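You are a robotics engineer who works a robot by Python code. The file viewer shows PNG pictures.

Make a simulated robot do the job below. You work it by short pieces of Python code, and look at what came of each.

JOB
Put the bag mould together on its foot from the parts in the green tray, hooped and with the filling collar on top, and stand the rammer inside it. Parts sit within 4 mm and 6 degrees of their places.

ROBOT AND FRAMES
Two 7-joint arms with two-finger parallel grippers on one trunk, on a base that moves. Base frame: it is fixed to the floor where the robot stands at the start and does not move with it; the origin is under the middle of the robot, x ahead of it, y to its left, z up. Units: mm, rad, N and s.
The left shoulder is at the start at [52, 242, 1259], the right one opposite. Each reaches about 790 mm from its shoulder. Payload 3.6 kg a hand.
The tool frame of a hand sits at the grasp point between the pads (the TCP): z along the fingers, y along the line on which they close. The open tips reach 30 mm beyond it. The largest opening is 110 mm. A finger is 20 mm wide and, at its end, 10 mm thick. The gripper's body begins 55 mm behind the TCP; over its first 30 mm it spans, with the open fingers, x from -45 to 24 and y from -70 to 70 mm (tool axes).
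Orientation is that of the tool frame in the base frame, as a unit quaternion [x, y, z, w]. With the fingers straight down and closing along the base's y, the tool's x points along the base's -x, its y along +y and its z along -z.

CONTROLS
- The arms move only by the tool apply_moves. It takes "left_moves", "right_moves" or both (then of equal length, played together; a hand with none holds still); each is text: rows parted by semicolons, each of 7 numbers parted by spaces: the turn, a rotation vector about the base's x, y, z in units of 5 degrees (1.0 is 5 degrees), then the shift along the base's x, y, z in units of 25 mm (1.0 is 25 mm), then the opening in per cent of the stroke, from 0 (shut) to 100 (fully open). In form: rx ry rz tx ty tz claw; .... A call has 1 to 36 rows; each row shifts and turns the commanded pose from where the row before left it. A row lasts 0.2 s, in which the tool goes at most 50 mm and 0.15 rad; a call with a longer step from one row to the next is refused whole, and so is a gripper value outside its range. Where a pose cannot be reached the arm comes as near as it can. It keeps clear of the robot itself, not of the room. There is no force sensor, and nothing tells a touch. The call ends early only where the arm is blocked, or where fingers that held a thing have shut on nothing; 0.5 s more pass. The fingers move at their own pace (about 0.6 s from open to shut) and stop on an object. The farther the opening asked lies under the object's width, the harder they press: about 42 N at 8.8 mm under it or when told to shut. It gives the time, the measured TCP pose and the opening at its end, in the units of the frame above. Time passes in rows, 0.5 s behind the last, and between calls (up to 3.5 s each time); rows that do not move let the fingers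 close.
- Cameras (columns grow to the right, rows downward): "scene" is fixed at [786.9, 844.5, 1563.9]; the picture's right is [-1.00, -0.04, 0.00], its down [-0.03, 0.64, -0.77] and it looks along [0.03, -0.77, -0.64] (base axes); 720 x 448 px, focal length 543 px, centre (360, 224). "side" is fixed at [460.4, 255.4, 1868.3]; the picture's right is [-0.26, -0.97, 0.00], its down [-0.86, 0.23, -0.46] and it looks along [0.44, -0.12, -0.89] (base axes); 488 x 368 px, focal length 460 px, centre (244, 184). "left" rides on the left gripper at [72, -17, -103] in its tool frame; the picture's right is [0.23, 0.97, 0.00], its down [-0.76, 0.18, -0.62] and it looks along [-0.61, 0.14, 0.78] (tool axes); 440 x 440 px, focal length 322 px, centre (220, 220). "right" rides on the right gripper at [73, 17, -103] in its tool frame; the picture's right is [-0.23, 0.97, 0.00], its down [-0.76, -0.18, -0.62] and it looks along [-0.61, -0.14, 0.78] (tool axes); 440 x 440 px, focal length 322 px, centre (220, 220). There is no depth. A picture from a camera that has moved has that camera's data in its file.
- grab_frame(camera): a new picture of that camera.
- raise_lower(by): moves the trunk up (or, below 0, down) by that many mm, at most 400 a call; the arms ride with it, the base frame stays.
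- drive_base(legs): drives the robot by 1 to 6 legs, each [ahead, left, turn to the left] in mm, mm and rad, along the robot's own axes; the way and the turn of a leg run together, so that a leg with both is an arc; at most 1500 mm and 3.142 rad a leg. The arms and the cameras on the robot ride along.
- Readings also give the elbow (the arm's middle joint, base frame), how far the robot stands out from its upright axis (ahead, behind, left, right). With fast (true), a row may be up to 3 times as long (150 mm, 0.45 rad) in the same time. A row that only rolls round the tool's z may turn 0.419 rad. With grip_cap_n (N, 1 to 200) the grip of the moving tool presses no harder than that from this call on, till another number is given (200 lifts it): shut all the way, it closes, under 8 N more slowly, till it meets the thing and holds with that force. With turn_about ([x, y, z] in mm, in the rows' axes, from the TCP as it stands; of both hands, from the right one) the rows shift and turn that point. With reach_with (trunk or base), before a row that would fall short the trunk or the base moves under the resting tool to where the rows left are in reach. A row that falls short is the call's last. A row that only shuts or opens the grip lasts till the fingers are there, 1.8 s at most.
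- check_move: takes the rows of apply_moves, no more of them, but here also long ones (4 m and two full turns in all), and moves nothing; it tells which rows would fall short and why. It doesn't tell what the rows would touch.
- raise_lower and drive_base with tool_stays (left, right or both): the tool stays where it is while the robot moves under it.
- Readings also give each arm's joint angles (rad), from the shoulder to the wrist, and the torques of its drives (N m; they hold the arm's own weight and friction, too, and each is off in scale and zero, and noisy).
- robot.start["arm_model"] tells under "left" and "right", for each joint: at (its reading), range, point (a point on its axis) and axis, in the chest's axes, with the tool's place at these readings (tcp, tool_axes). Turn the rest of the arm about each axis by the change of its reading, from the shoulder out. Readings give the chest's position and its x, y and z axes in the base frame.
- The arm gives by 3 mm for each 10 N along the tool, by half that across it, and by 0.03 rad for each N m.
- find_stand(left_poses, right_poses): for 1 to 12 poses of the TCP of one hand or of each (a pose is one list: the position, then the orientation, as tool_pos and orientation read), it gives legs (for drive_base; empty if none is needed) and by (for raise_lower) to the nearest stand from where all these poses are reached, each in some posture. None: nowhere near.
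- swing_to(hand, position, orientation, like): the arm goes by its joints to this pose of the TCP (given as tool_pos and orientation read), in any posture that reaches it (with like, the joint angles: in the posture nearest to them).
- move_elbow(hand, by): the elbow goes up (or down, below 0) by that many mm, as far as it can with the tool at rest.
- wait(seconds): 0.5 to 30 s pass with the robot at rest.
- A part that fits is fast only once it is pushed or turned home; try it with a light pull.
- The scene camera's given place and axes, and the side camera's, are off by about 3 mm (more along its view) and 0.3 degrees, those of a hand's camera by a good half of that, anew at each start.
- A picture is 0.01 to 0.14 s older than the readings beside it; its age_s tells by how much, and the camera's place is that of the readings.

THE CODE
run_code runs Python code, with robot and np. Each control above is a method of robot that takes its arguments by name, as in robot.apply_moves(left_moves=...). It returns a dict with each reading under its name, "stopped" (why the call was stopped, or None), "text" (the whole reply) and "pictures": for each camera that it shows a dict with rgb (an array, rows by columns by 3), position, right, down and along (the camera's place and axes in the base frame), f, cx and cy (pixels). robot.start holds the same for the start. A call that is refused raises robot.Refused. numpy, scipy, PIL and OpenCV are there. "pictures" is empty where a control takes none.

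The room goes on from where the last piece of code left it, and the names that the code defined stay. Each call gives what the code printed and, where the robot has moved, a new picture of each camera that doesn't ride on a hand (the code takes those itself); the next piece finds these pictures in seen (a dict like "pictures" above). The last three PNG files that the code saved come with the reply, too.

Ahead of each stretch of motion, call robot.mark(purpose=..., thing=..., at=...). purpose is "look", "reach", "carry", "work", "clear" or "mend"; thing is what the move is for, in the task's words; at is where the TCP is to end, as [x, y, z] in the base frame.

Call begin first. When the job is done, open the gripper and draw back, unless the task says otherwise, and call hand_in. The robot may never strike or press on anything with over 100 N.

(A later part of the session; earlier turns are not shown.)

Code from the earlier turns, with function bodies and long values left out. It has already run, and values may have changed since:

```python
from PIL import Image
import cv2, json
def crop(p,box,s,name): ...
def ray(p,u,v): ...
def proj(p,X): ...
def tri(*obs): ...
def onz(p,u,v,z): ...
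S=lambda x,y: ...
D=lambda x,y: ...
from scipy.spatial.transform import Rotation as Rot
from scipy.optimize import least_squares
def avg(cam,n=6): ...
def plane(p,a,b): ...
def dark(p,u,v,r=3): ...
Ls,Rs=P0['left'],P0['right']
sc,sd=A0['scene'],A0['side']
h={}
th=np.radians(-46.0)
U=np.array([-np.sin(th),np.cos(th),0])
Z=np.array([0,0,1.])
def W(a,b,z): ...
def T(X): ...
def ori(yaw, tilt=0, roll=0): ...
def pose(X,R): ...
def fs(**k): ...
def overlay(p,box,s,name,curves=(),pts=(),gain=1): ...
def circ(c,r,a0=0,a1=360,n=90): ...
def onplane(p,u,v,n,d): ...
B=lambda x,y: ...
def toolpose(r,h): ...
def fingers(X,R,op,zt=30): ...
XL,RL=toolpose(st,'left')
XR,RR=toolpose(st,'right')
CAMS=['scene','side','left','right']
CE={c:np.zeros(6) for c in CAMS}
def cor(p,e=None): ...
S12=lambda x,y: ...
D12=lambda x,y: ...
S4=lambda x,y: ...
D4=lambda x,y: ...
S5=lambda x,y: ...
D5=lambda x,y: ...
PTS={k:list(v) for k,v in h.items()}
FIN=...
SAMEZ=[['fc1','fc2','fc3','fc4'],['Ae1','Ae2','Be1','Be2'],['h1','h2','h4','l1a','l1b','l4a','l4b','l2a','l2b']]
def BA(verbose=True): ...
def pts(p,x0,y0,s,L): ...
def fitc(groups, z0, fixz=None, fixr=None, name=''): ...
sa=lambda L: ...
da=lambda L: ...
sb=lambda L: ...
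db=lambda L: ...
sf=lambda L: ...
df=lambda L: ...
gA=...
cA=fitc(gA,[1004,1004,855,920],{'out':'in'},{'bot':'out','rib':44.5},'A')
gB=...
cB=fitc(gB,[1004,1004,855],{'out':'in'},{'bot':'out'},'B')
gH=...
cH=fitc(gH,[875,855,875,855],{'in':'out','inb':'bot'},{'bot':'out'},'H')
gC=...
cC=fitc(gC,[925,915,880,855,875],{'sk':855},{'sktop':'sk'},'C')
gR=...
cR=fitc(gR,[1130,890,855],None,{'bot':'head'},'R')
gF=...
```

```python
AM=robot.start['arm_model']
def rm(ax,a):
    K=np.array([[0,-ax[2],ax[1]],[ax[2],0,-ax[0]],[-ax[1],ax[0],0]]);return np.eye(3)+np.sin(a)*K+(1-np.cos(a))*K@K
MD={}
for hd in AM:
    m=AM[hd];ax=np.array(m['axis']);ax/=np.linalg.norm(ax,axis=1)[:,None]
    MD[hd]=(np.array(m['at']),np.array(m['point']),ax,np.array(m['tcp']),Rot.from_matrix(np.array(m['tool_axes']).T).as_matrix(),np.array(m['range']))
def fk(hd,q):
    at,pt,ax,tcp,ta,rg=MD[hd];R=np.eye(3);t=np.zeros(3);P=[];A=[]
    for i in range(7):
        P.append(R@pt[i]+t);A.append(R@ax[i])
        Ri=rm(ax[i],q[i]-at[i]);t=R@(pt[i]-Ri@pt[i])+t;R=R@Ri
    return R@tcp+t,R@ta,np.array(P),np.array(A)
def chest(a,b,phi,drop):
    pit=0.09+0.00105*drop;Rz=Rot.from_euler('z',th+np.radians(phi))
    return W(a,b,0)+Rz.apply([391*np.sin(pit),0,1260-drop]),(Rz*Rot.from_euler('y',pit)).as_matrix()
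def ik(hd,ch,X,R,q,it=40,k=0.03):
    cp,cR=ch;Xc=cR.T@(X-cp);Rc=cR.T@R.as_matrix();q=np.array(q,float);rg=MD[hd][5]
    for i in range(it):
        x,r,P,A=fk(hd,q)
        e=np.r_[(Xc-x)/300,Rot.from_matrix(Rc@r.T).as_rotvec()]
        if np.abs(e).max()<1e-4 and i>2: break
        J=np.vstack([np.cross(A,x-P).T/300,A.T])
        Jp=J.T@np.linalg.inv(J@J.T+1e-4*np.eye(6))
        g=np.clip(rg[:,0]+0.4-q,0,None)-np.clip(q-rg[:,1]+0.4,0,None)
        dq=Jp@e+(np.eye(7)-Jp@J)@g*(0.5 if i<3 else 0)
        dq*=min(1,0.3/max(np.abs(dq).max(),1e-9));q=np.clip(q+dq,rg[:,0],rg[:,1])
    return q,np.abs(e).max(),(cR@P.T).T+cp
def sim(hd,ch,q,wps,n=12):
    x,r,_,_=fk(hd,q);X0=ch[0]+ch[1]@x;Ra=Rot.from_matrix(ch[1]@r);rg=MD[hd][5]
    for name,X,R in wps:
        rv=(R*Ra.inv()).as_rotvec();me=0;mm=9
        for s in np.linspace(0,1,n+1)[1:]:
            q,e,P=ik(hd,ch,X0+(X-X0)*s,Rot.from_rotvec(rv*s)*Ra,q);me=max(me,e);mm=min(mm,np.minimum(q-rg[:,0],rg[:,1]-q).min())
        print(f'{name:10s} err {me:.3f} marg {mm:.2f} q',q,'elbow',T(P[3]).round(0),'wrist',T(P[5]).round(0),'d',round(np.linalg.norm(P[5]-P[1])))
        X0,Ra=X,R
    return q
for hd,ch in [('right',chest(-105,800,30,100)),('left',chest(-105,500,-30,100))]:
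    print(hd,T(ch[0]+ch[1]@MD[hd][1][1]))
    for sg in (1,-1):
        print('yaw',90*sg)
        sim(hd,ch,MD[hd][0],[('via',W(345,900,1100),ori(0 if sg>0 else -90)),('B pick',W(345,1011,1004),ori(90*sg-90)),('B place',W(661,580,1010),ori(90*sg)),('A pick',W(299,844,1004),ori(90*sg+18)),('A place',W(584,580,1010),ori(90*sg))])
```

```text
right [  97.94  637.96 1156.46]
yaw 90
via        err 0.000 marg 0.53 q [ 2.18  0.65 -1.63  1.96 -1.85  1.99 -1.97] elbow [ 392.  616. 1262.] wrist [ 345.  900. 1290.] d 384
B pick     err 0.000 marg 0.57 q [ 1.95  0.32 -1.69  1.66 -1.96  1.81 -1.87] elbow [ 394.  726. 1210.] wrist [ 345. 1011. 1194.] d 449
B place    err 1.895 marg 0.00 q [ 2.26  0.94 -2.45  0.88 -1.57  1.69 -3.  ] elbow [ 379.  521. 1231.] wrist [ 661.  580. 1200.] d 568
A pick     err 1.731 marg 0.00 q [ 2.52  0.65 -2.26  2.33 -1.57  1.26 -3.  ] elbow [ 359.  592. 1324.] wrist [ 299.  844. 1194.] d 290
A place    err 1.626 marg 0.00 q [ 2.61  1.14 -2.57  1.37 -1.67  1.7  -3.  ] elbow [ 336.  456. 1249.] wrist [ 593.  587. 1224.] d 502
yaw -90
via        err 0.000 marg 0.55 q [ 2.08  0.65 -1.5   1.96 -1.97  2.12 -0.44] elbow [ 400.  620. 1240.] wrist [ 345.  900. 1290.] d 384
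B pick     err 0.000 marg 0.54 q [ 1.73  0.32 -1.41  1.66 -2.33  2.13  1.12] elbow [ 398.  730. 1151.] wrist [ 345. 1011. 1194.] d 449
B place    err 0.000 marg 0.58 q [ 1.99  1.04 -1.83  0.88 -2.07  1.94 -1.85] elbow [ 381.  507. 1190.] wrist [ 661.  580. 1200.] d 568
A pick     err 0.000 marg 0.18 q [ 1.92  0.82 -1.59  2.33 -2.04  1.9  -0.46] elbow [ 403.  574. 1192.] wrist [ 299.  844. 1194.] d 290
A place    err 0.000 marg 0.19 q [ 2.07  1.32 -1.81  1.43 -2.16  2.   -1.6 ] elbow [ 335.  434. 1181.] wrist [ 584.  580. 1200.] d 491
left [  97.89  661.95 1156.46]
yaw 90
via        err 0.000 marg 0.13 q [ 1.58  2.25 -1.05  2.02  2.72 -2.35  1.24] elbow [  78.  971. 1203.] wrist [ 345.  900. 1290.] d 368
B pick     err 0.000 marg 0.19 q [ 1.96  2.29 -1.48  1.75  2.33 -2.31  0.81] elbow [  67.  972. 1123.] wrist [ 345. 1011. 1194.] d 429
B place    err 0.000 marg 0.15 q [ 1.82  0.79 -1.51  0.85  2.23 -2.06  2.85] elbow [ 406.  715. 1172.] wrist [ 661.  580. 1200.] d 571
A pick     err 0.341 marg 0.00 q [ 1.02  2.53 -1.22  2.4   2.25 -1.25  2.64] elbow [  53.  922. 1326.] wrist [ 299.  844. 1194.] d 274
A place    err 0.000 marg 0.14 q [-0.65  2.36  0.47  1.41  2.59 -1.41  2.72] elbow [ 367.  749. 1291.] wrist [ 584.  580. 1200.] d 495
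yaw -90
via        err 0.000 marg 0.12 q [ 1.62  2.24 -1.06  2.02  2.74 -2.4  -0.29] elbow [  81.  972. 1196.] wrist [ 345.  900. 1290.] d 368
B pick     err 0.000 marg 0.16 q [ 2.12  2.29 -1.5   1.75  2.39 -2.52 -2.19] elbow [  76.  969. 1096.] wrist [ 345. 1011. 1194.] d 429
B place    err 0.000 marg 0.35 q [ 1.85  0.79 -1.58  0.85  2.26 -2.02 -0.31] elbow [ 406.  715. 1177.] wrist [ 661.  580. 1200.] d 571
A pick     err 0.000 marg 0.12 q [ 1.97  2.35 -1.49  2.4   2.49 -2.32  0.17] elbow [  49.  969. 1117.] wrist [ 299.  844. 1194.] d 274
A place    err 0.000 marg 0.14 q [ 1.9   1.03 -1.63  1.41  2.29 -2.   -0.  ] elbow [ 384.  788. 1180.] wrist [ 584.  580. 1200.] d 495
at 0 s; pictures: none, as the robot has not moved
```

```python
hd='right'
for ch in [chest(-105,800,30,110),chest(-105,780,30,140)]:
  print(T(ch[0]+ch[1]@MD[hd][1][1]))
  q=sim(hd,ch,MD[hd][0],[('B pick',W(345,1011,1004),ori(0)),('B via',W(450,850,1100),ori(-45)),('B place',W(584,580,1010),ori(-90)),('A pick',W(299,844,1004),ori(-71)),('A via',W(500,760,1100),ori(-170)),('A pre',W(672,680,1040),ori(-270)),('A pre2',W(672,580,1040),ori(-270)),('A place',W(661,580,1010),ori(-270)),
   ('H pick',W(422,761,888),ori(-180)),('H pre',W(560,580,1060),ori(-180)),('H place',W(560,580,968),ori(-180)),
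   ('C pick',W(381,848,930),ori(35,25,90)),('C pre',W(552,580,1100),ori(0,25,90)),('C place',W(552,580,1066),ori(0,25,90))])
  print('cam down')
  sim(hd,ch,q,[('R pre',W(400,960,1085),ori(45,80)),('R pick',W(454,1016,1080),ori(45,80)),('R up',W(480,800,1290),ori(25,80)),('R pre',W(622,580,1290),ori(0,80)),('R place',W(622,580,1100),ori(0,80))])
  print('cam up')
  sim(hd,ch,q,[('R pre',W(400,960,1085),ori(45,70,180)),('R pick',W(454,1016,1080),ori(45,70,180)),('R up',W(480,800,1290),ori(25,70,180)),('R pre',W(622,580,1290),ori(0,70,180)),('R place',W(622,580,1100),ori(0,70,180))])
n1,d1=plane(cor(sc),(0,43.7),(177.5,0.5)); n2,d2=plane(cor(sd),(148.7,0),(488,149))
for b in (580,800,1000): print('shelf',T(np.linalg.solve(np.array([n1,n2,U]),[d1,d2,b])))
Bc=lambda x,y:(cor(sc),500+x/5,220+y/5)
d30=np.array([np.cos(np.radians(-30)),np.sin(np.radians(-30)),0])
for q_ in [(335,775),(375,685),(355,850),(385,800),(390,740),(410,680),(440,635)]: print([round(onz(*Bc(*q_),z)@d30+2) for z in (30,100,230)])
print(T(onz(cor(sc),602.6,256.6,853)),T(onz(cor(sd),0,227,853)),T(onz(cor(sd),222,368,853)),T(onz(cor(sd),22,245,600)),T(onz(cor(sd),90,288,600)),T(onz(cor(sd),160,337,550)))
print('yellow thing',T(tri((cor(sd),90.5,288),(cor(Ls),750/2.5,491/2.5))[0]),tri((cor(sd),90.5,288),(cor(Ls),750/2.5,491/2.5))[1])
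```

```text
[ 101.39  639.96 1146.26]
B pick     err 0.000 marg 0.54 q [ 1.98  0.33 -1.67  1.67 -1.96  1.84 -1.87] elbow [ 397.  726. 1204.] wrist [ 345. 1011. 1194.] d 446
B via      err 0.000 marg 0.74 q [ 2.21  0.81 -1.7   1.74 -1.97  2.11 -1.62] elbow [ 391.  570. 1242.] wrist [ 450.  850. 1290.] d 432
B place    err 0.000 marg 0.70 q [ 2.15  1.32 -1.87  1.44 -2.16  2.02 -1.61] elbow [ 335.  434. 1176.] wrist [ 584.  580. 1200.] d 489
A pick     err 0.000 marg 0.17 q [ 2.    0.82 -1.63  2.34 -1.98  1.87 -0.46] elbow [ 404.  574. 1197.] wrist [ 299.  844. 1194.] d 288
A via      err 0.000 marg 0.20 q [ 2.19  1.03 -1.66  1.7  -2.14  2.26  0.23] elbow [ 377.  508. 1218.] wrist [ 500.  760. 1290.] d 440
A pre      err 0.000 marg 0.53 q [ 1.93  0.82 -1.56  0.77 -2.33  2.15  1.3 ] elbow [ 406.  576. 1183.] wrist [ 672.  680. 1230.] d 578
A pre2     err 0.000 marg 0.52 q [ 1.97  0.98 -1.6   0.75 -2.34  2.16  1.11] elbow [ 391.  527. 1183.] wrist [ 672.  580. 1230.] d 580
A place    err 0.000 marg 0.52 q [ 1.89  1.06 -1.56  0.9  -2.31  2.09  1.23] elbow [ 383.  505. 1166.] wrist [ 661.  580. 1200.] d 565
H pick     err 0.000 marg 0.41 q [ 1.62  1.15 -1.62  2.1  -2.26  1.73  0.96] elbow [ 369.  480. 1121.] wrist [ 422.  761. 1078.] d 349
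H pre      err 0.000 marg 0.43 q [ 2.09  1.36 -1.62  1.53 -2.37  2.32 -0.16] elbow [ 328.  425. 1174.] wrist [ 560.  580. 1250.] d 474
H place    err 0.000 marg 0.51 q [ 1.86  1.41 -1.63  1.59 -2.19  1.94  0.07] elbow [ 321.  417. 1151.] wrist [ 560.  580. 1158.] d 463
C pick     err 0.000 marg 0.11 q [ 1.88  0.97 -1.86  2.4  -2.59  1.56 -0.59] elbow [ 394.  529. 1158.] wrist [ 315.  802. 1102.] d 272
C pre      err 0.000 marg 0.10 q [ 2.34  1.55 -1.73  1.91 -2.45  2.05 -1.43] elbow [ 286.  387. 1162.] wrist [ 472.  580. 1272.] d 396
C place    err 0.000 marg 0.42 q [ 2.29  1.58 -1.78  1.95 -2.42  1.92 -1.34] elbow [ 279.  382. 1153.] wrist [ 472.  580. 1238.] d 386
cam down
R pre      err 0.365 marg 0.00 q [ 2.96 -0.4  -2.57  2.51 -2.86  1.42 -0.06] elbow [ 144.  822. 1398.] wrist [ 190.  863. 1115.] d 242
R pick     err 0.336 marg 0.00 q [ 2.71 -0.07 -2.57  2.24 -2.86  1.27 -0.54] elbow [ 259.  776. 1381.] wrist [ 256.  915. 1127.] d 316
R up       err 0.254 marg 0.00 q [ 2.72  1.2  -1.88  2.35 -2.7   1.53 -2.27] elbow [ 318.  440. 1253.] wrist [ 310.  721. 1323.] d 285
R pre      err 0.000 marg 0.04 q [ 2.57  1.54 -1.78  1.96 -2.82  1.43 -2.65] elbow [ 284.  386. 1170.] wrist [ 435.  580. 1323.] d 382
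R place    err 0.386 marg 0.00 q [ 1.25  1.73 -1.12  2.19 -2.86  1.16 -1.87] elbow [ 245.  362. 1169.] wrist [ 424.  588. 1139.] d 327
cam up
R pre      err 0.251 marg 0.00 q [ 2.73  0.36 -2.55  2.48 -2.86  1.27  2.1 ] elbow [ 317.  653. 1374.] wrist [ 265.  831. 1151.] d 252
R pick     err 0.249 marg 0.00 q [ 2.58  0.32 -2.51  2.17 -2.86  1.08  2.06] elbow [ 339.  682. 1347.] wrist [ 323.  889. 1145.] d 333
R up       err 0.137 marg 0.00 q [ 2.68  1.16 -1.76  2.25 -2.5   1.63  0.71] elbow [ 323.  451. 1261.] wrist [ 318.  725. 1355.] d 313
R pre      err 0.000 marg 0.16 q [ 2.59  1.47 -1.73  1.86 -2.7   1.6   0.33] elbow [ 295.  397. 1188.] wrist [ 444.  580. 1355.] d 405
R place    err 0.105 marg 0.00 q [ 2.07  1.69 -1.77  2.11 -2.86  1.21  0.9 ] elbow [ 251.  365. 1138.] wrist [ 443.  581. 1166.] d 347
[ 111.69  625.9  1115.66]
B pick     err 0.000 marg 0.54 q [ 2.06  0.27 -1.64  1.62 -1.93  1.89 -1.89] elbow [ 399.  727. 1191.] wrist [ 345. 1011. 1194.] d 457
B via      err 0.000 marg 0.67 q [ 2.3   0.75 -1.69  1.69 -1.94  2.17 -1.63] elbow [ 399.  572. 1230.] wrist [ 450.  850. 1290.] d 442
B place    err 0.000 marg 0.67 q [ 2.27  1.31 -1.89  1.48 -2.19  2.12 -1.61] elbow [ 346.  421. 1156.] wrist [ 584.  580. 1200.] d 482
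A pick     err 0.000 marg 0.21 q [ 2.09  0.75 -1.57  2.3  -1.91  1.92 -0.45] elbow [ 414.  578. 1184.] wrist [ 299.  844. 1194.] d 298
A via      err 0.000 marg 0.24 q [ 2.29  0.97 -1.68  1.67 -2.12  2.32  0.22] elbow [ 387.  507. 1207.] wrist [ 500.  760. 1290.] d 446
A pre      err 0.000 marg 0.51 q [ 2.04  0.81 -1.59  0.81 -2.35  2.23  1.3 ] elbow [ 414.  563. 1169.] wrist [ 672.  680. 1230.] d 574
A pre2     err 0.000 marg 0.49 q [ 2.08  0.98 -1.65  0.82 -2.37  2.24  1.12] elbow [ 398.  510. 1167.] wrist [ 672.  580. 1230.] d 574
A place    err 0.000 marg 0.50 q [ 2.    1.07 -1.6   0.97 -2.34  2.17  1.24] elbow [ 391.  488. 1150.] wrist [ 661.  580. 1200.] d 558
H pick     err 0.000 marg 0.38 q [ 1.74  1.12 -1.62  2.14 -2.22  1.8   0.98] elbow [ 386.  475. 1103.] wrist [ 422.  761. 1078.] d 341
H pre      err 0.000 marg 0.39 q [ 2.26  1.33 -1.69  1.55 -2.39  2.42 -0.18] elbow [ 340.  416. 1157.] wrist [ 560.  580. 1250.] d 470
H place    err 0.000 marg 0.47 q [ 2.01  1.4  -1.68  1.64 -2.22  2.05  0.07] elbow [ 332.  404. 1129.] wrist [ 560.  580. 1158.] d 453
C pick     err 0.000 marg 0.10 q [ 1.98  0.92 -1.81  2.41 -2.51  1.63 -0.58] elbow [ 409.  531. 1145.] wrist [ 315.  802. 1102.] d 269
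C pre      err 0.000 marg 0.09 q [ 2.45  1.49 -1.73  1.91 -2.47  2.17 -1.46] elbow [ 305.  381. 1144.] wrist [ 472.  580. 1272.] d 395
C place    err 0.000 marg 0.39 q [ 2.4   1.54 -1.77  1.96 -2.44  2.05 -1.37] elbow [ 298.  374. 1132.] wrist [ 472.  580. 1238.] d 383
cam down
R pre      err 0.272 marg 0.00 q [ 2.97 -0.12 -2.57  2.51 -2.86  1.36 -0.48] elbow [ 211.  745. 1388.] wrist [ 223.  843. 1116.] d 244
R pick     err 0.261 marg 0.00 q [ 2.78  0.01 -2.57  2.2  -2.86  1.21 -0.66] elbow [ 275.  736. 1359.] wrist [ 285.  900. 1121.] d 324
R up       err 0.211 marg 0.00 q [ 2.73  1.12 -1.76  2.29 -2.66  1.61 -2.32] elbow [ 334.  444. 1241.] wrist [ 310.  721. 1323.] d 303
R pre      err 0.000 marg 0.05 q [ 2.61  1.47 -1.7   1.94 -2.82  1.54 -2.7 ] elbow [ 304.  382. 1157.] wrist [ 435.  580. 1323.] d 387
R place    err 0.295 marg 0.00 q [ 1.31  1.72 -1.04  2.22 -2.86  1.24 -2.  ] elbow [ 258.  350. 1139.] wrist [ 427.  585. 1137.] d 319
cam up
R pre      err 0.119 marg 0.00 q [ 2.68  0.5  -2.32  2.43 -2.86  1.29  1.8 ] elbow [ 349.  611. 1320.] wrist [ 272.  833. 1150.] d 264
R pick     err 0.109 marg 0.00 q [ 2.6   0.38 -2.36  2.13 -2.86  1.08  1.87] elbow [ 354.  655. 1313.] wrist [ 327.  890. 1145.] d 342
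R up       err 0.037 marg 0.00 q [ 2.68  1.08 -1.64  2.18 -2.49  1.72  0.65] elbow [ 340.  457. 1247.] wrist [ 318.  725. 1355.] d 331
R pre      err 0.000 marg 0.15 q [ 2.61  1.39 -1.65  1.83 -2.71  1.71  0.28] elbow [ 314.  394. 1174.] wrist [ 444.  580. 1355.] d 412
R place    err 0.070 marg 0.00 q [ 2.21  1.67 -1.78  2.15 -2.86  1.34  0.8 ] elbow [ 270.  355. 1110.] wrist [ 443.  580. 1165.] d 338
shelf [ 561.66  580.   1360.51]
shelf [ 558.51  800.   1361.05]
shelf [ 555.64 1000.   1361.53]
[256, 256, 257]
[254, 254, 255]
[229, 230, 233]
[223, 225, 228]
[233, 234, 237]
[235, 236, 239]
[228, 229, 232]
[198.23 315.01 853.  ] [ 185.15 1211.4   853.  ] [193.14 595.49 853.  ] [ 189.67 1291.56  600.  ] [ 193.73 1041.6   600.  ] [189.82 810.05 550.  ]
yellow thing [ 221.68 1245.88  108.9 ] [4.2, 4.2]
at 0 s; pictures: none, as the robot has not moved
```

```python
LAST=robot.start
def show(r,h='right'):
    X,R=toolpose(r,h)
    print('t',r['time_s'],'stopped',r['stopped'],'| TCP',T(X),'open',r[h+'_opening'],'q',r[h+'_joint angles'],'elbow',T(r[h+'_elbow']),'tq',r[h+'_joint torques'])
    print('   tool axes (table frame)',[T(v).round(3).tolist() for v in R.as_matrix().T])
def arcleg(p0,h0,p1,h1):
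    d=Rot.from_euler('z',-h0).apply(p1-p0)[:2];w=h1-h0
    if abs(w)<1e-6: return [float(d[0]),float(d[1]),0.]
    V=np.array([[np.sin(w),-(1-np.cos(w))],[1-np.cos(w),np.sin(w)]])/w
    v=np.linalg.solve(V,d);return [float(v[0]),float(v[1]),float(w)]
h1=th+np.radians(30)
legs=[arcleg(np.array([-2.3,.3,0]),0,W(-135,260,0),h1),arcleg(W(-135,260,0),h1,W(-108,790,0),h1)]
print(legs)
end=W(-108,790,0)+Rot.from_euler('z',h1).apply([433.8,-149,1152])
robot.mark(purpose='reach',thing='mould halves in the green tray',at=[float(x) for x in end])
LAST=robot.drive_base(legs=legs);print(LAST['text']);show(LAST)
print(T([*LAST['robot x, y, heading'][:2],0]))
```

```text
[[56.19230542892489, 288.95809583705335, -0.2792526803190928], [288.38268590217984, 445.4934640057525, 0.0]]
time_s: 6.0
left_tool_pos: [1005.9, 700.6, 1112.2]
left_orientation: [0.142, 0.99, 0.0, -0.001]
left_opening: 109.9
left_joint angles: [1.634, 0.806, -1.398, 1.81, 2.33, -2.138, 1.744]
left_joint torques: [19.22, -0.95, 9.68, 1.61, 0.09, -0.08, -0.13]
left_elbow: [900.8, 969.2, 1256.1]
right_tool_pos: [869.1, 353.6, 1155.2]
right_orientation: [0.143, 0.99, 0.0, -0.001]
right_opening: 109.9
right_joint angles: [2.032, 0.651, -1.756, 1.887, -1.861, 1.847, -2.524]
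right_joint torques: [12.86, -0.04, 5.58, -1.85, 0.03, 0.11, -0.08]
right_elbow: [671.6, 142.9, 1351.5]
trunk travel left (down, up): [-374.0, 389.0]
robot x, y, heading: [498.4, 621.4, -0.286]
stands out: [521.0, 319.0, 516.0, 473.0]
chest position: [527.0, 609.8, 1259.0]
chest axes: [[0.9554, -0.2815, -0.0897], [0.2826, 0.9592, 0.0002], [0.086, -0.0255, 0.996]]
t 6.0 stopped None | TCP [ 349.37  870.81 1155.2 ] open 109.9 q [2.032, 0.651, -1.756, 1.887, -1.861, 1.847, -2.524] elbow [ 363.74  582.38 1351.5 ] tq [12.86, -0.04, 5.58, -1.85, 0.03, 0.11, -0.08]
   tool axes (table frame) [[-0.87, -0.493, 0.002], [-0.493, 0.87, -0.0], [-0.002, -0.001, -1.0]]
[-100.78  790.18    0.  ]
at 6 s; pictures: scene, side
```

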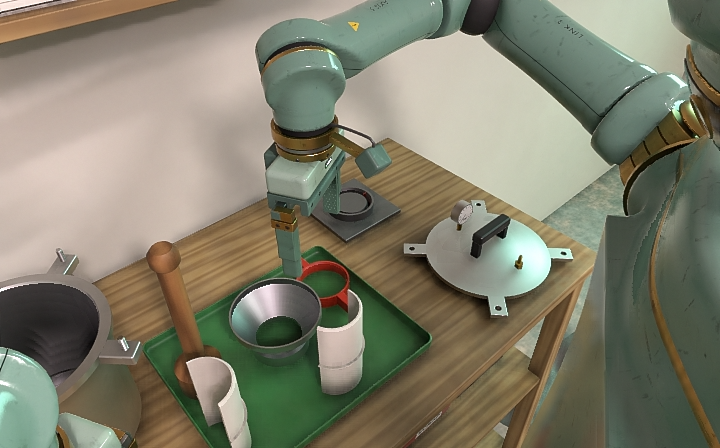

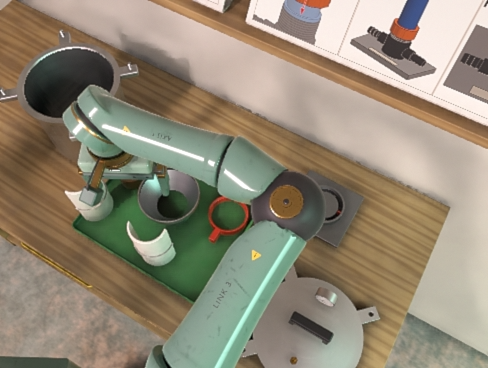

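```python
def snap(cam,n=2):
    for i in range(n): p=robot.grab_frame(camera=cam)['pictures'][cam]
    p=dict(p);p['cam']=cam;p['rgb']=p['rgb'].astype(float);p['tool']=toolpose(LAST,'right');p['op']=LAST['right_opening'];return p
r1=snap('right',4);s1=snap('scene');d1_=snap('side');l1=snap('left',4)
X,R=r1['tool'];print(R.inv().apply(r1['position']-X),R.inv().apply(np.array([r1['right'],r1['down'],r1['along']])).round(4).tolist())
def shellc(c,ang,zb=855,H=149):
    a0=ang-46-86;a1=ang-46+86;c=np.array([c[0],c[1],0.])
    return [circ(c+Z*(zb+H),41,a0,a1),circ(c+Z*(zb+H),36.5,a0,a1),circ(c+Z*zb,41,a0,a1)]
cur=shellc(cA[0],198.4)+shellc(cB[0],270)+[circ(cC[0]+Z*931.7,70.3),circ(cC[0]+Z*876.8,36.3),circ(cH[0]+Z*875.8,47.4),circ(cR[0]+Z*899,34)]
overlay(cor(r1),(0,0,440,300),3.2,'a.png',cur)
overlay(cor(s1),(240,110,400,290),6,'b.png',fingers(X,R,109.9))
crop(l1,(0,0,440,440),2,'c.png')
```

```text
[  72.93   16.78 -103.46] [[-0.2274, 0.9738, -0.0], [-0.7617, -0.1778, -0.6231], [-0.6068, -0.1417, 0.7821]]
at 6 s; pictures: a.png, b.png, c.png
```

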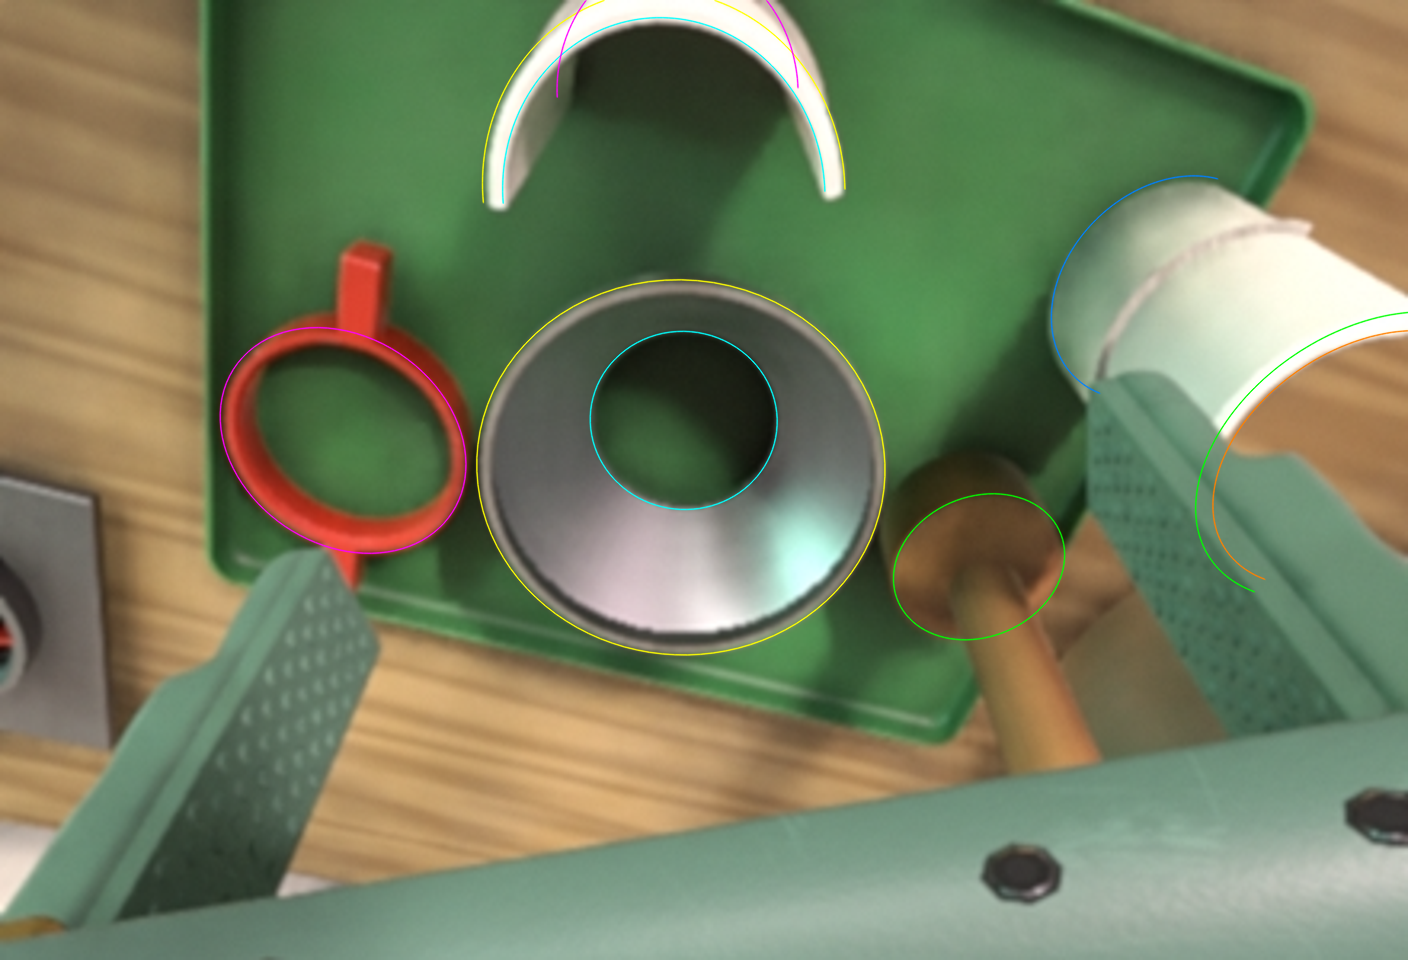

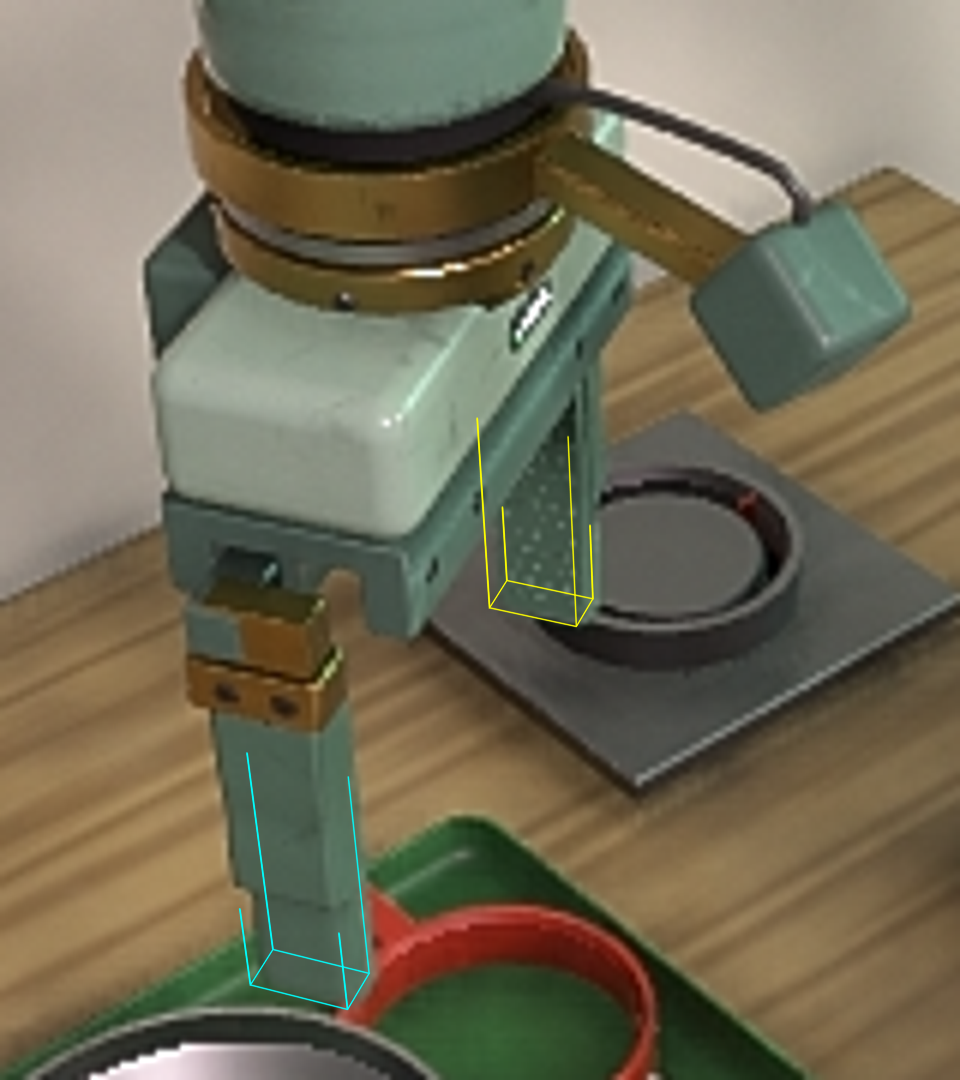

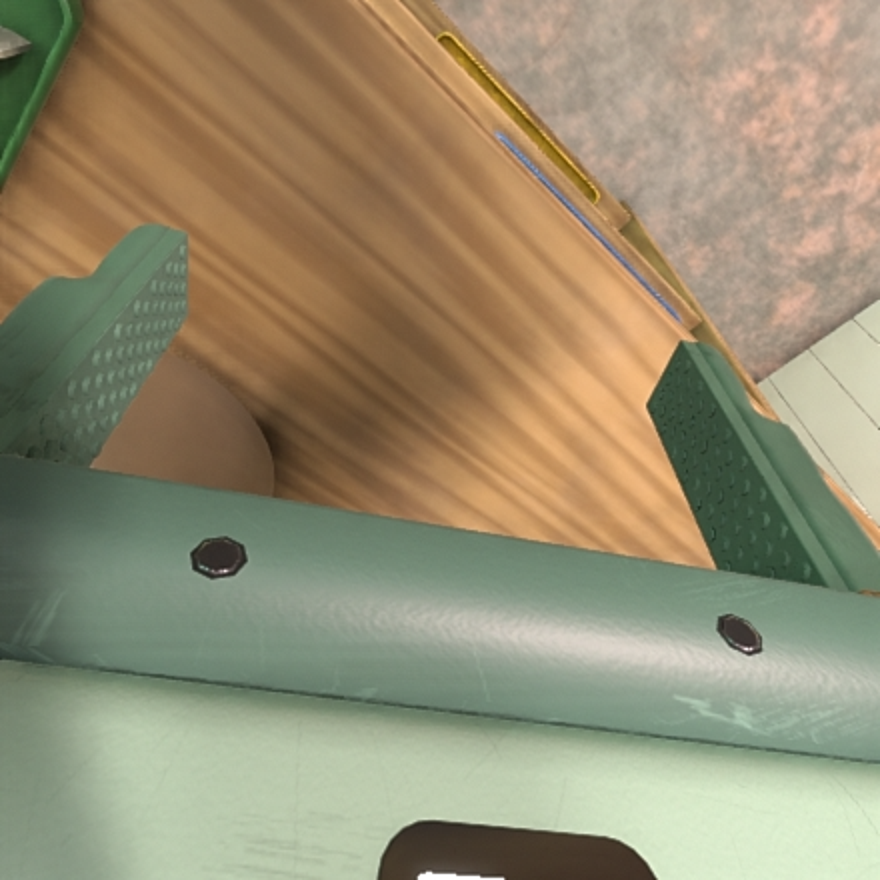

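```python
robot.mark(purpose='reach',thing='first mould half',at=[float(x) for x in W(345,1011,1006)])
LAST=robot.raise_lower(by=-120,tool_stays='right');print(LAST['text']);show(LAST)
def chs(r): return np.array(r['chest position']),Rot.from_matrix(np.array(r['chest axes']).T).as_matrix()
ch=chs(LAST);print('shoulder',T(ch[0]+ch[1]@MD['right'][1][1]))
r2=snap('right');X,R=r2['tool'];print(R.inv().apply(r2['position']-X),R.inv().apply(np.array([r2['right'],r2['down'],r2['along']])).round(4).tolist())
```

```text
time_s: 8.5
left_tool_pos: [1007.3, 701.3, 991.9]
left_orientation: [0.142, 0.99, 0.0, -0.001]
left_opening: 109.9
left_joint angles: [1.958, 0.878, -1.67, 1.967, 2.32, -1.909, 1.698]
left_joint torques: [16.87, -2.34, 9.72, 1.01, 0.09, -0.06, -0.15]
left_elbow: [921.9, 974.3, 1178.6]
right_tool_pos: [869.5, 353.5, 1155.6]
right_orientation: [0.143, 0.99, 0.0, -0.001]
right_opening: 109.9
right_joint angles: [2.37, 0.642, -1.655, 1.834, -1.758, 2.126, -2.662]
right_joint torques: [11.69, -1.42, 4.73, -3.24, -0.03, 0.17, -0.13]
right_elbow: [680.2, 142.3, 1289.3]
trunk travel left (down, up): [-254.0, 509.0]
robot x, y, heading: [498.3, 621.3, -0.286]
stands out: [522.0, 319.0, 529.0, 469.0]
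chest position: [562.2, 599.4, 1142.2]
chest axes: [[0.9416, -0.2774, -0.1908], [0.2826, 0.9592, -0.0001], [0.1831, -0.0538, 0.9816]]
t 8.5 stopped None | TCP [ 349.72  871.03 1155.6 ] open 109.9 q [2.37, 0.642, -1.655, 1.834, -1.758, 2.126, -2.662] elbow [ 370.14  588.14 1289.3 ] tq [11.69, -1.42, 4.73, -3.24, -0.03, 0.17, -0.13]
   tool axes (table frame) [[-0.87, -0.493, 0.002], [-0.493, 0.87, -0.0], [-0.002, -0.001, -1.0]]
shoulder [  95.25  619.89 1138.74]
[  72.96   16.87 -103.46] [[-0.2277, 0.9737, 0.0001], [-0.7616, -0.178, -0.6232], [-0.6068, -0.1419, 0.782]]
at 9 s; pictures: scene, side
```

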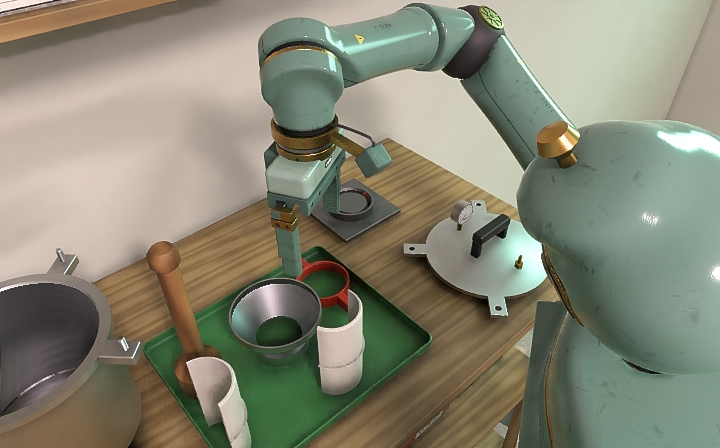

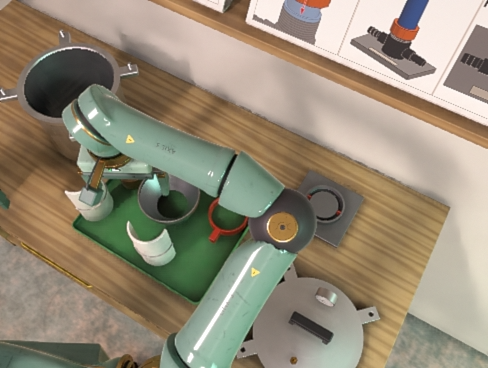

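```python
CMD=[*toolpose(LAST,'right'),100.]
def mkrows(wps,v=40,w=0.135,sm=2.0,start=None):
    X0,Ra,c0=start or CMD
    segs=[];t=0
    Xp,Rp,cp=X0,Ra,c0
    for wp in wps:
        X,R,c=wp[:3];vv=wp[3] if len(wp)>3 else v
        rv=(R*Rp.inv()).as_rotvec();d=max(np.linalg.norm(X-Xp)/vv,np.linalg.norm(rv)/w,abs(c-cp)/35,0.3)
        segs.append((t,d,Xp,X,Rp,rv,cp,c));t+=d;Xp,Rp,cp=X,R,c
    def at(s):
        s=min(max(s,0),t)
        for t0,d,Xa,Xb,Rs_,rv,ca,cb in segs:
            if s<=t0+d+1e-9: f=(s-t0)/d;return Xa+(Xb-Xa)*f,Rot.from_rotvec(rv*f)*Rs_,ca+(cb-ca)*f
    n=int(np.ceil(t+sm));out=[];Xp,Rp=X0,Ra;path=[]
    for i in range(1,n+1):
        s=i*(t+sm)/n;sam=[at(s-k) for k in np.linspace(0,sm,9)]
        X=np.mean([a[0] for a in sam],0);R=Rot.concatenate([a[1] for a in sam]).mean();c=np.mean([a[2] for a in sam])
        out.append(np.r_[np.degrees((R*Rp.inv()).as_rotvec())/5,(X-Xp)/25,min(100,max(0,c))]);Xp,Rp=X,R;path.append((X,R,c))
    return '; '.join(' '.join(f'{x:.5f}' for x in r) for r in out),path
def chk(wps,**k):
    s,path=mkrows(wps,**k);print(len(path),'rows:',robot.check_move(right_moves=s)['text']);return path
def go(wps,cap=None,**k):
    global LAST,CMD
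    s,path=mkrows(wps,**k)
    c=robot.check_move(right_moves=s)['text']
    if 'every row' not in c: print('NOT MOVED',c);return False
    LAST=robot.apply_moves(right_moves=s,**({'grip_cap_n':cap} if cap else {}))
    X,R=toolpose(LAST,'right');show(LAST)
    print('   rows',len(path),'miss',T(X-path[-1][0]),np.degrees(T((R*path[-1][1].inv()).as_rotvec())),'chest z',LAST['chest position'][2])
    CMD=list(path[-1]) if not LAST['stopped'] else [X,R,path[-1][2]]
    return not LAST['stopped']
def grip(c,cap=None):
    global LAST
    LAST=robot.apply_moves(right_moves=f'0 0 0 0 0 0 {c}',**({'grip_cap_n':cap} if cap else {}));CMD[2]=c;show(LAST)
def mark(p,t,X): robot.mark(purpose=p,thing=t,at=[float(x) for x in X])
mark('reach','first mould half',W(345,1011.5,1002))
go([(W(345,1000,1085),ori(0),32),(W(345.3,1011.5,1048),ori(0),28,25)])
r3=snap('right');X,R=r3['tool'];print(R.inv().apply(r3['position']-X))
overlay(cor(r3),(60,0,440,300),3.6,'a.png',shellc(cB[0],270)+fingers(X,R,r3['op'],29))
```

```text
t 10.7 stopped None | TCP [ 345.17 1010.27 1048.  ] open 31.3 q [2.072, 0.255, -1.665, 1.536, -1.881, 1.902, -1.976] elbow [ 377.96  723.64 1229.  ] tq [14.97, 2.5, 5.78, -2.07, -0.01, 0.13, -0.11]
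   tool axes (table frame) [[-1.0, -0.006, 0.004], [-0.006, 1.0, 0.0], [-0.004, 0.0, -1.0]]
   rows 8 miss [-0.13 -1.23  0.  ] [0.02 0.26 0.35] chest z 1142.2
[  74.92   18.28 -103.16]
at 11 s; pictures: scene, side, a.png
```

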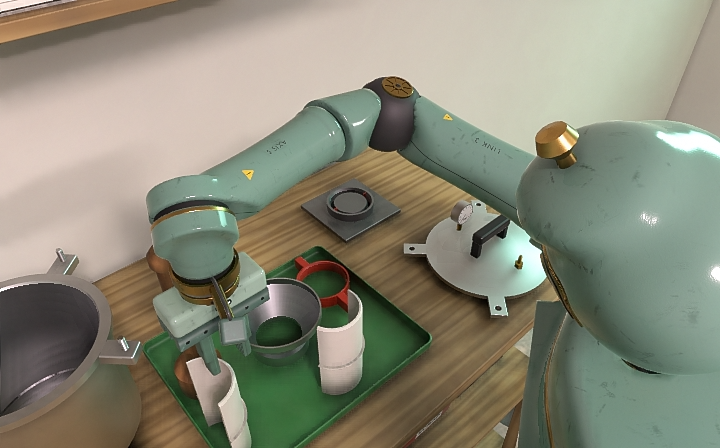

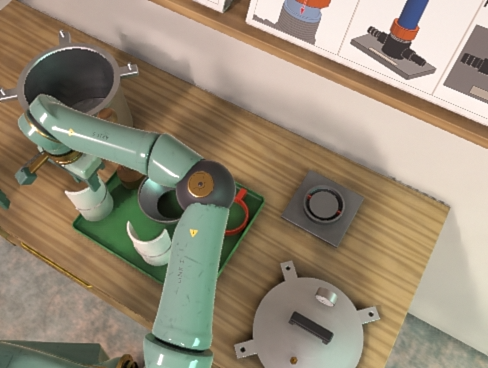

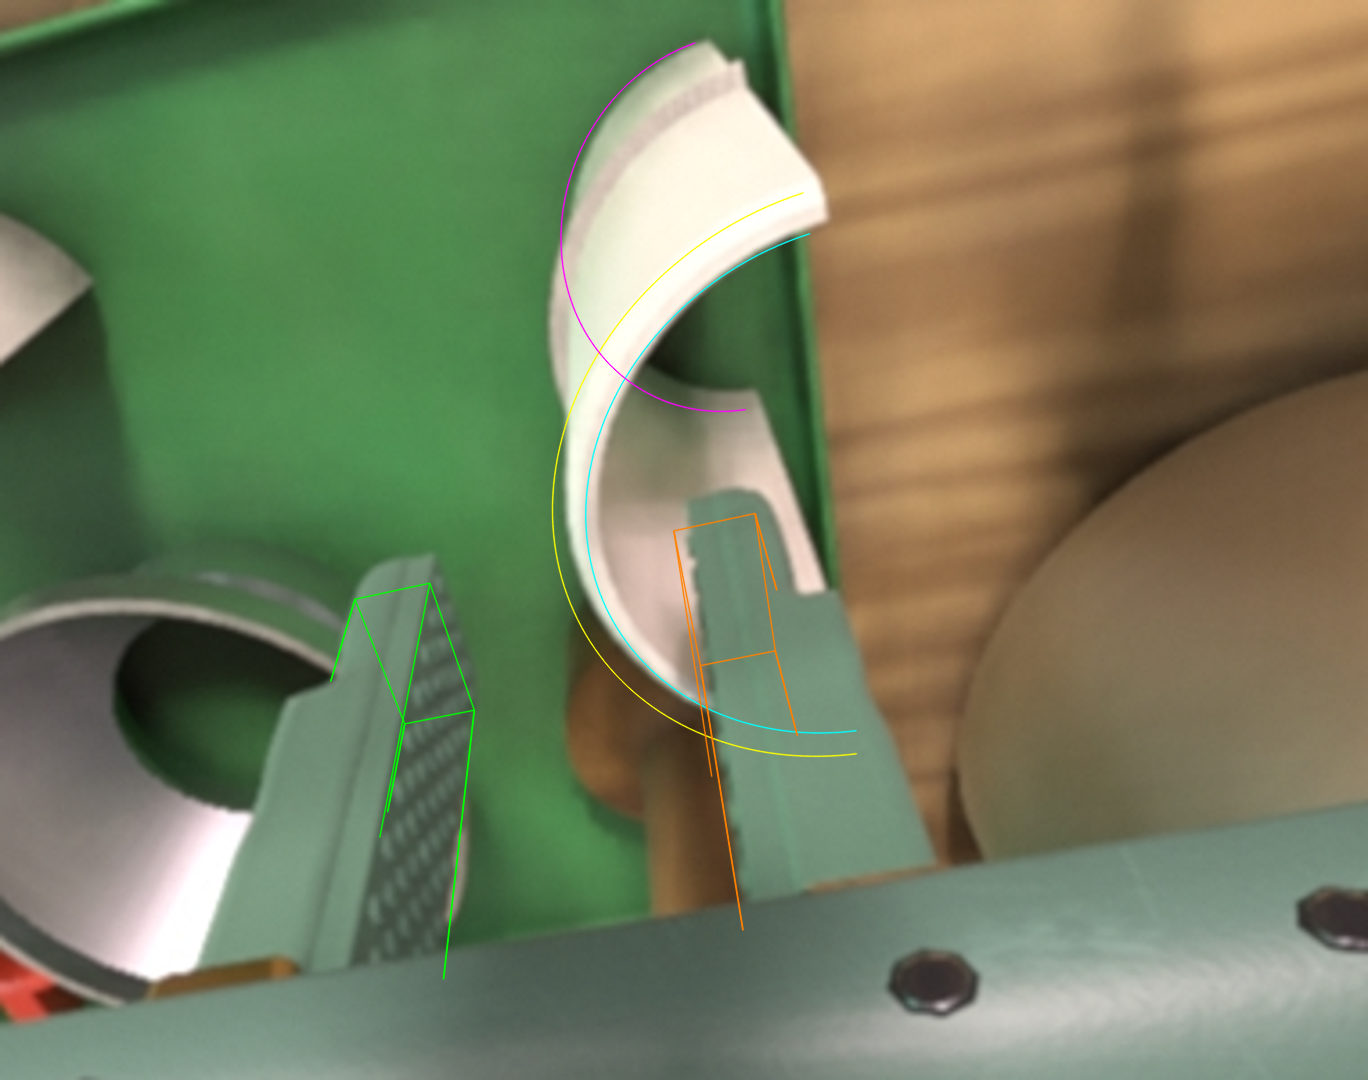

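```python
print(r3['age_s'],T(r3['position']),list(LAST['pictures']))
for i in range(2):
    r3b=snap('right');X,R=r3b['tool'];print(r3b['age_s'],T(r3b['position']),R.inv().apply(r3b['position']-X),R.inv().apply(np.array([r3b['right'],r3b['down'],r3b['along']])).round(4).tolist())
c=robot.check_move(right_moves='0 0 0 0 0 0 28');print(c.keys())
overlay(cor(r3b),(60,0,440,300),3.6,'a.png',shellc(cB[0],270)+fingers(X,R,r3['op'],29))
```

```text
0.022 [ 270.6  1028.06 1151.5 ] []
0.022 [ 270.6  1028.06 1151.5 ] [  74.92   18.28 -103.16] [[-0.228, 0.9737, -0.0031], [-0.7598, -0.18, -0.6247], [-0.6089, -0.14, 0.7808]]
0.022 [ 270.6  1028.06 1151.5 ] [  74.92   18.28 -103.16] [[-0.228, 0.9737, -0.0031], [-0.7598, -0.18, -0.6247], [-0.6089, -0.14, 0.7808]]
dict_keys(['stopped', 'text', 'every row is in reach', 'pictures'])
at 11 s; pictures: scene, side, a.png
```

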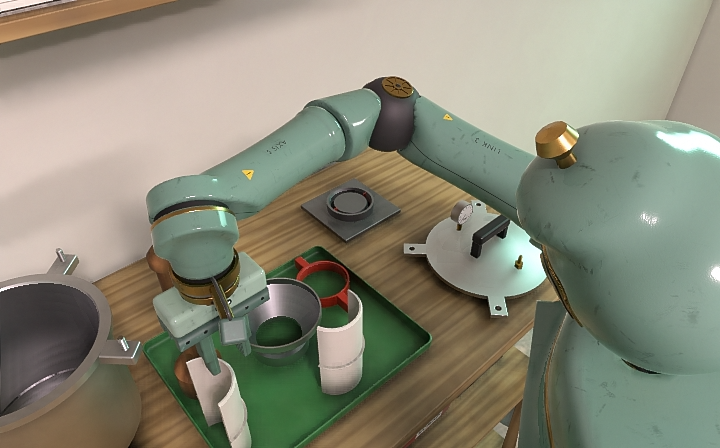

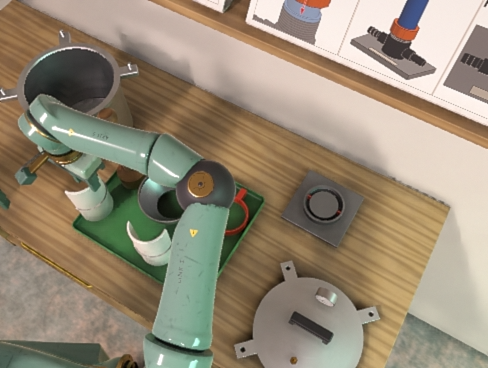

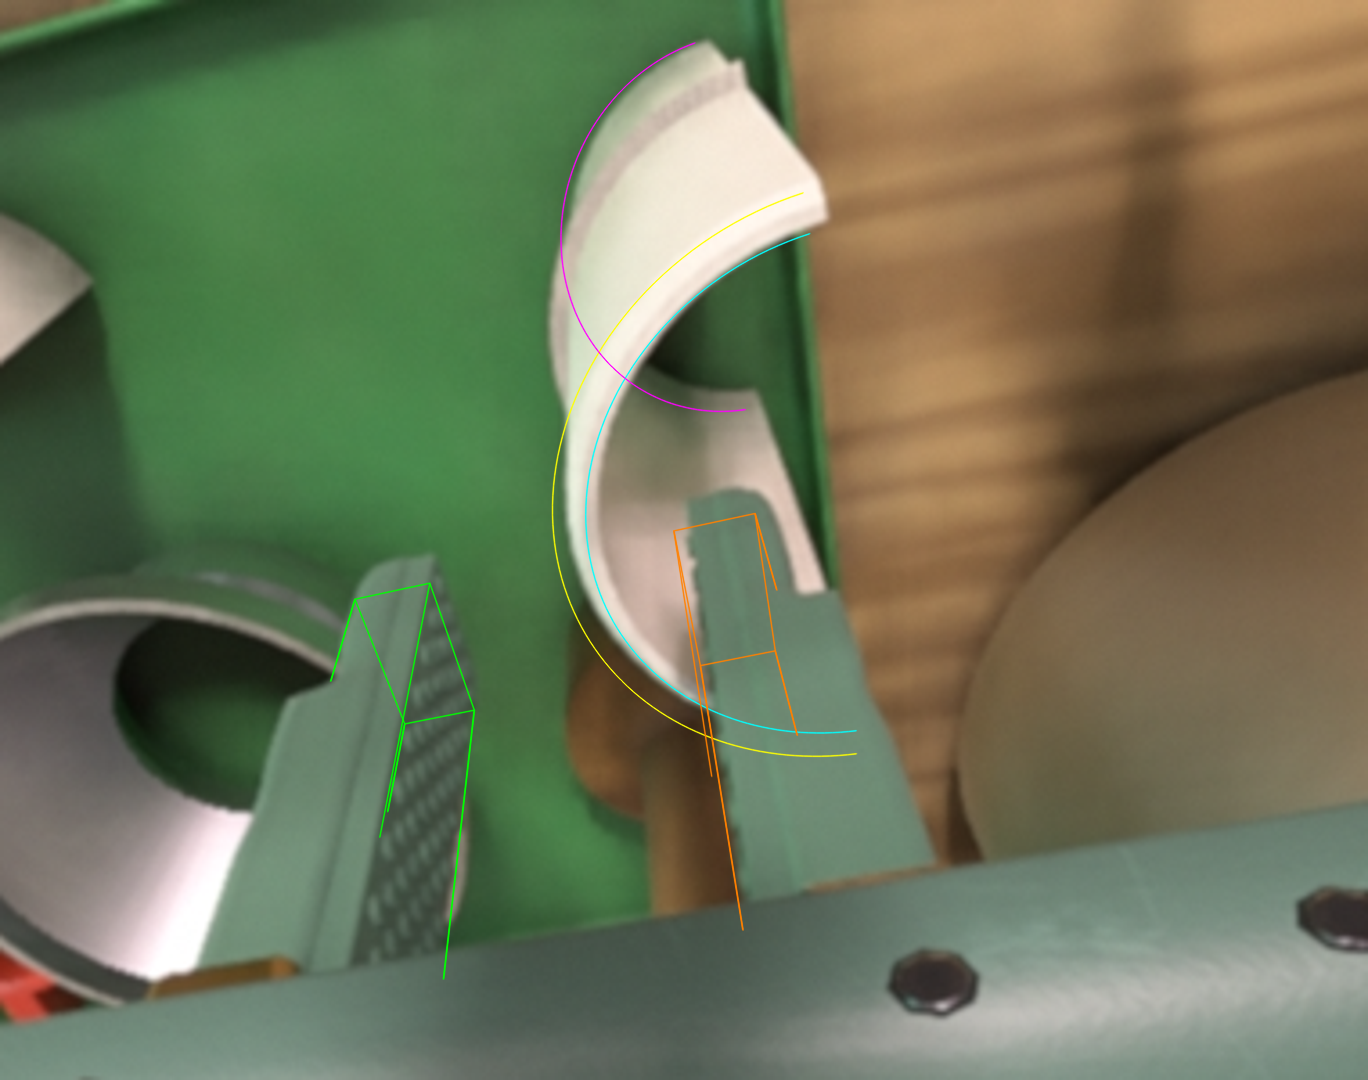

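```python
from scipy.ndimage import map_coordinates, gaussian_filter1d
def camR(p): return Rot.from_matrix(np.array([p['right'],p['down'],p['along']]).T)
Rs['tool']=(XR,RR)
HE=[(p['tool'][1].inv().apply(p['position']-p['tool'][0]),p['tool'][1].inv()*camR(p)) for p in (Rs,r1,r3)]
CT=np.array([73.2,17.1,-103.4]);CR=Rot.concatenate([x[1] for x in HE]).mean()
def ctool(p):
    R=camR(p)*CR.inv();return np.array(p['position'])-R.apply(CT),R
def edges(p,curve,k=4,sign=0,thr=4,chan=None):
    q=proj(cor(p),curve);t=np.gradient(q,axis=0);t/=np.linalg.norm(t,axis=1)[:,None];nr=np.stack([t[:,1],-t[:,0]],1)
    s=np.arange(-k-2,k+2.01,0.25);out=[];im=p['rgb'];H,Wd=im.shape[:2]
    for a,n_ in zip(q,nr):
        if not(k+3<a[0]<Wd-k-3 and 3<a[1]<H-3): continue
        P=a+s[:,None]*n_
        prof=np.stack([map_coordinates(im[:,:,c],[P[:,1]-.5,P[:,0]-.5],order=1,mode='nearest') for c in range(3)],1)
        g=gaussian_filter1d(prof,2.5,axis=0,order=1)*4
        m=np.linalg.norm(g,axis=1) if sign==0 else sign*(g@(np.ones(3)/1.73 if chan is None else np.array(chan)))
        i=8+np.argmax(m[8:-8])
        if m[i]<thr or i<=8 or i>=len(s)-9: continue
        d=0.5*(m[i-1]-m[i+1])/(m[i-1]-2*m[i]+m[i+1]);out.append(a+(s[i]+d*.25)*n_)
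    return np.array(out)
def tc(a,b,z,r,a0=0,a1=360,n=None): return circ(W(a,b,z),r,a0-46,a1-46,n or max(4,int(abs(a1-a0)/6)))
def ovl(p,box,s,name,curves=(),ep=(),gain=1):
    im=overlay(cor(p),box,s,None,curves,gain=gain)
    for e in ep:
        for u,v in e: cv2.circle(im,(int((u-box[0])*s),int((v-box[1])*s)),2,(255,0,0),-1)
    if name: Image.fromarray(im).save(name)
    return im
M=dict(Aa=335.8,Ab=856.8,Ba=344,Bb=1051,Ca=437.6,Cb=888,Ha=485.3,Hb=762,Fa=622.5,Fb=580.2,zs=1003,z0=855.5,Ri=36.5,Ro=41,zC=931.7,RC=70.3,zT=876.8,RT=36.3,zH=875.8,RH=47.4,zP=874.9,RP=33.5,zF=878.9,RF=48.8)
OBS=[]
def addobs(p,keys,uv,sig): OBS.append((p,keys,np.array(uv),sig))
def addman(keys,L):
    for p in (sc,sd):
        uv=[o[1:] for o in L if o[0] is p]
        if uv: addobs(p,keys,uv,0.6)
addman(('Aa','Ab','zs','Ri'),gA['in']);addman(('Aa','Ab','z0','Ro'),gA['bot']);addman(('Ba','Bb','zs','Ri'),gB['in']);addman(('Ba','Bb','z0','Ro'),gB['bot'])
addman(('Ca','Cb','zC','RC'),gC['out']);addman(('Ca','Cb','zT','RT'),gC['throat']);addman(('Ha','Hb','zH','RH'),gH['out']);addman(('Fa','Fb','zP','RP'),gF['plug']);addman(('Fa','Fb','zF','RF'),gF['out'])
def auto(p,keys,a0,a1,k=4,sig=1.0,add=True,**kw):
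    e=edges(p,tc(*[M[x] for x in keys],a0,a1),k,**kw)
    if add and len(e): addobs(p,keys,e,sig)
    return e
e1=[auto(r1,('Ca','Cb','zC','RC'),-130,160),auto(r1,('Ca','Cb','zT','RT'),-180,174),auto(r1,('Aa','Ab','zs','Ri'),175,225),auto(r1,('Ha','Hb','zH','RH'),-140,-25),auto(r1,('Ba','Bb','zs','Ri'),205,250),auto(r1,('Ba','Bb','z0','Ro'),200,300)]
e3=[auto(r3b,('Ba','Bb','zs','Ri'),187,245),auto(r3b,('Ba','Bb','z0','Ri'),315,352)]
ovl(r1,(0,0,440,240),3.2,'a.png',ep=e1);ovl(r3b,(190,0,310,210),6,'b.png',ep=e3,gain=.9)
```

```text
at 11 s; pictures: a.png, b.png
```

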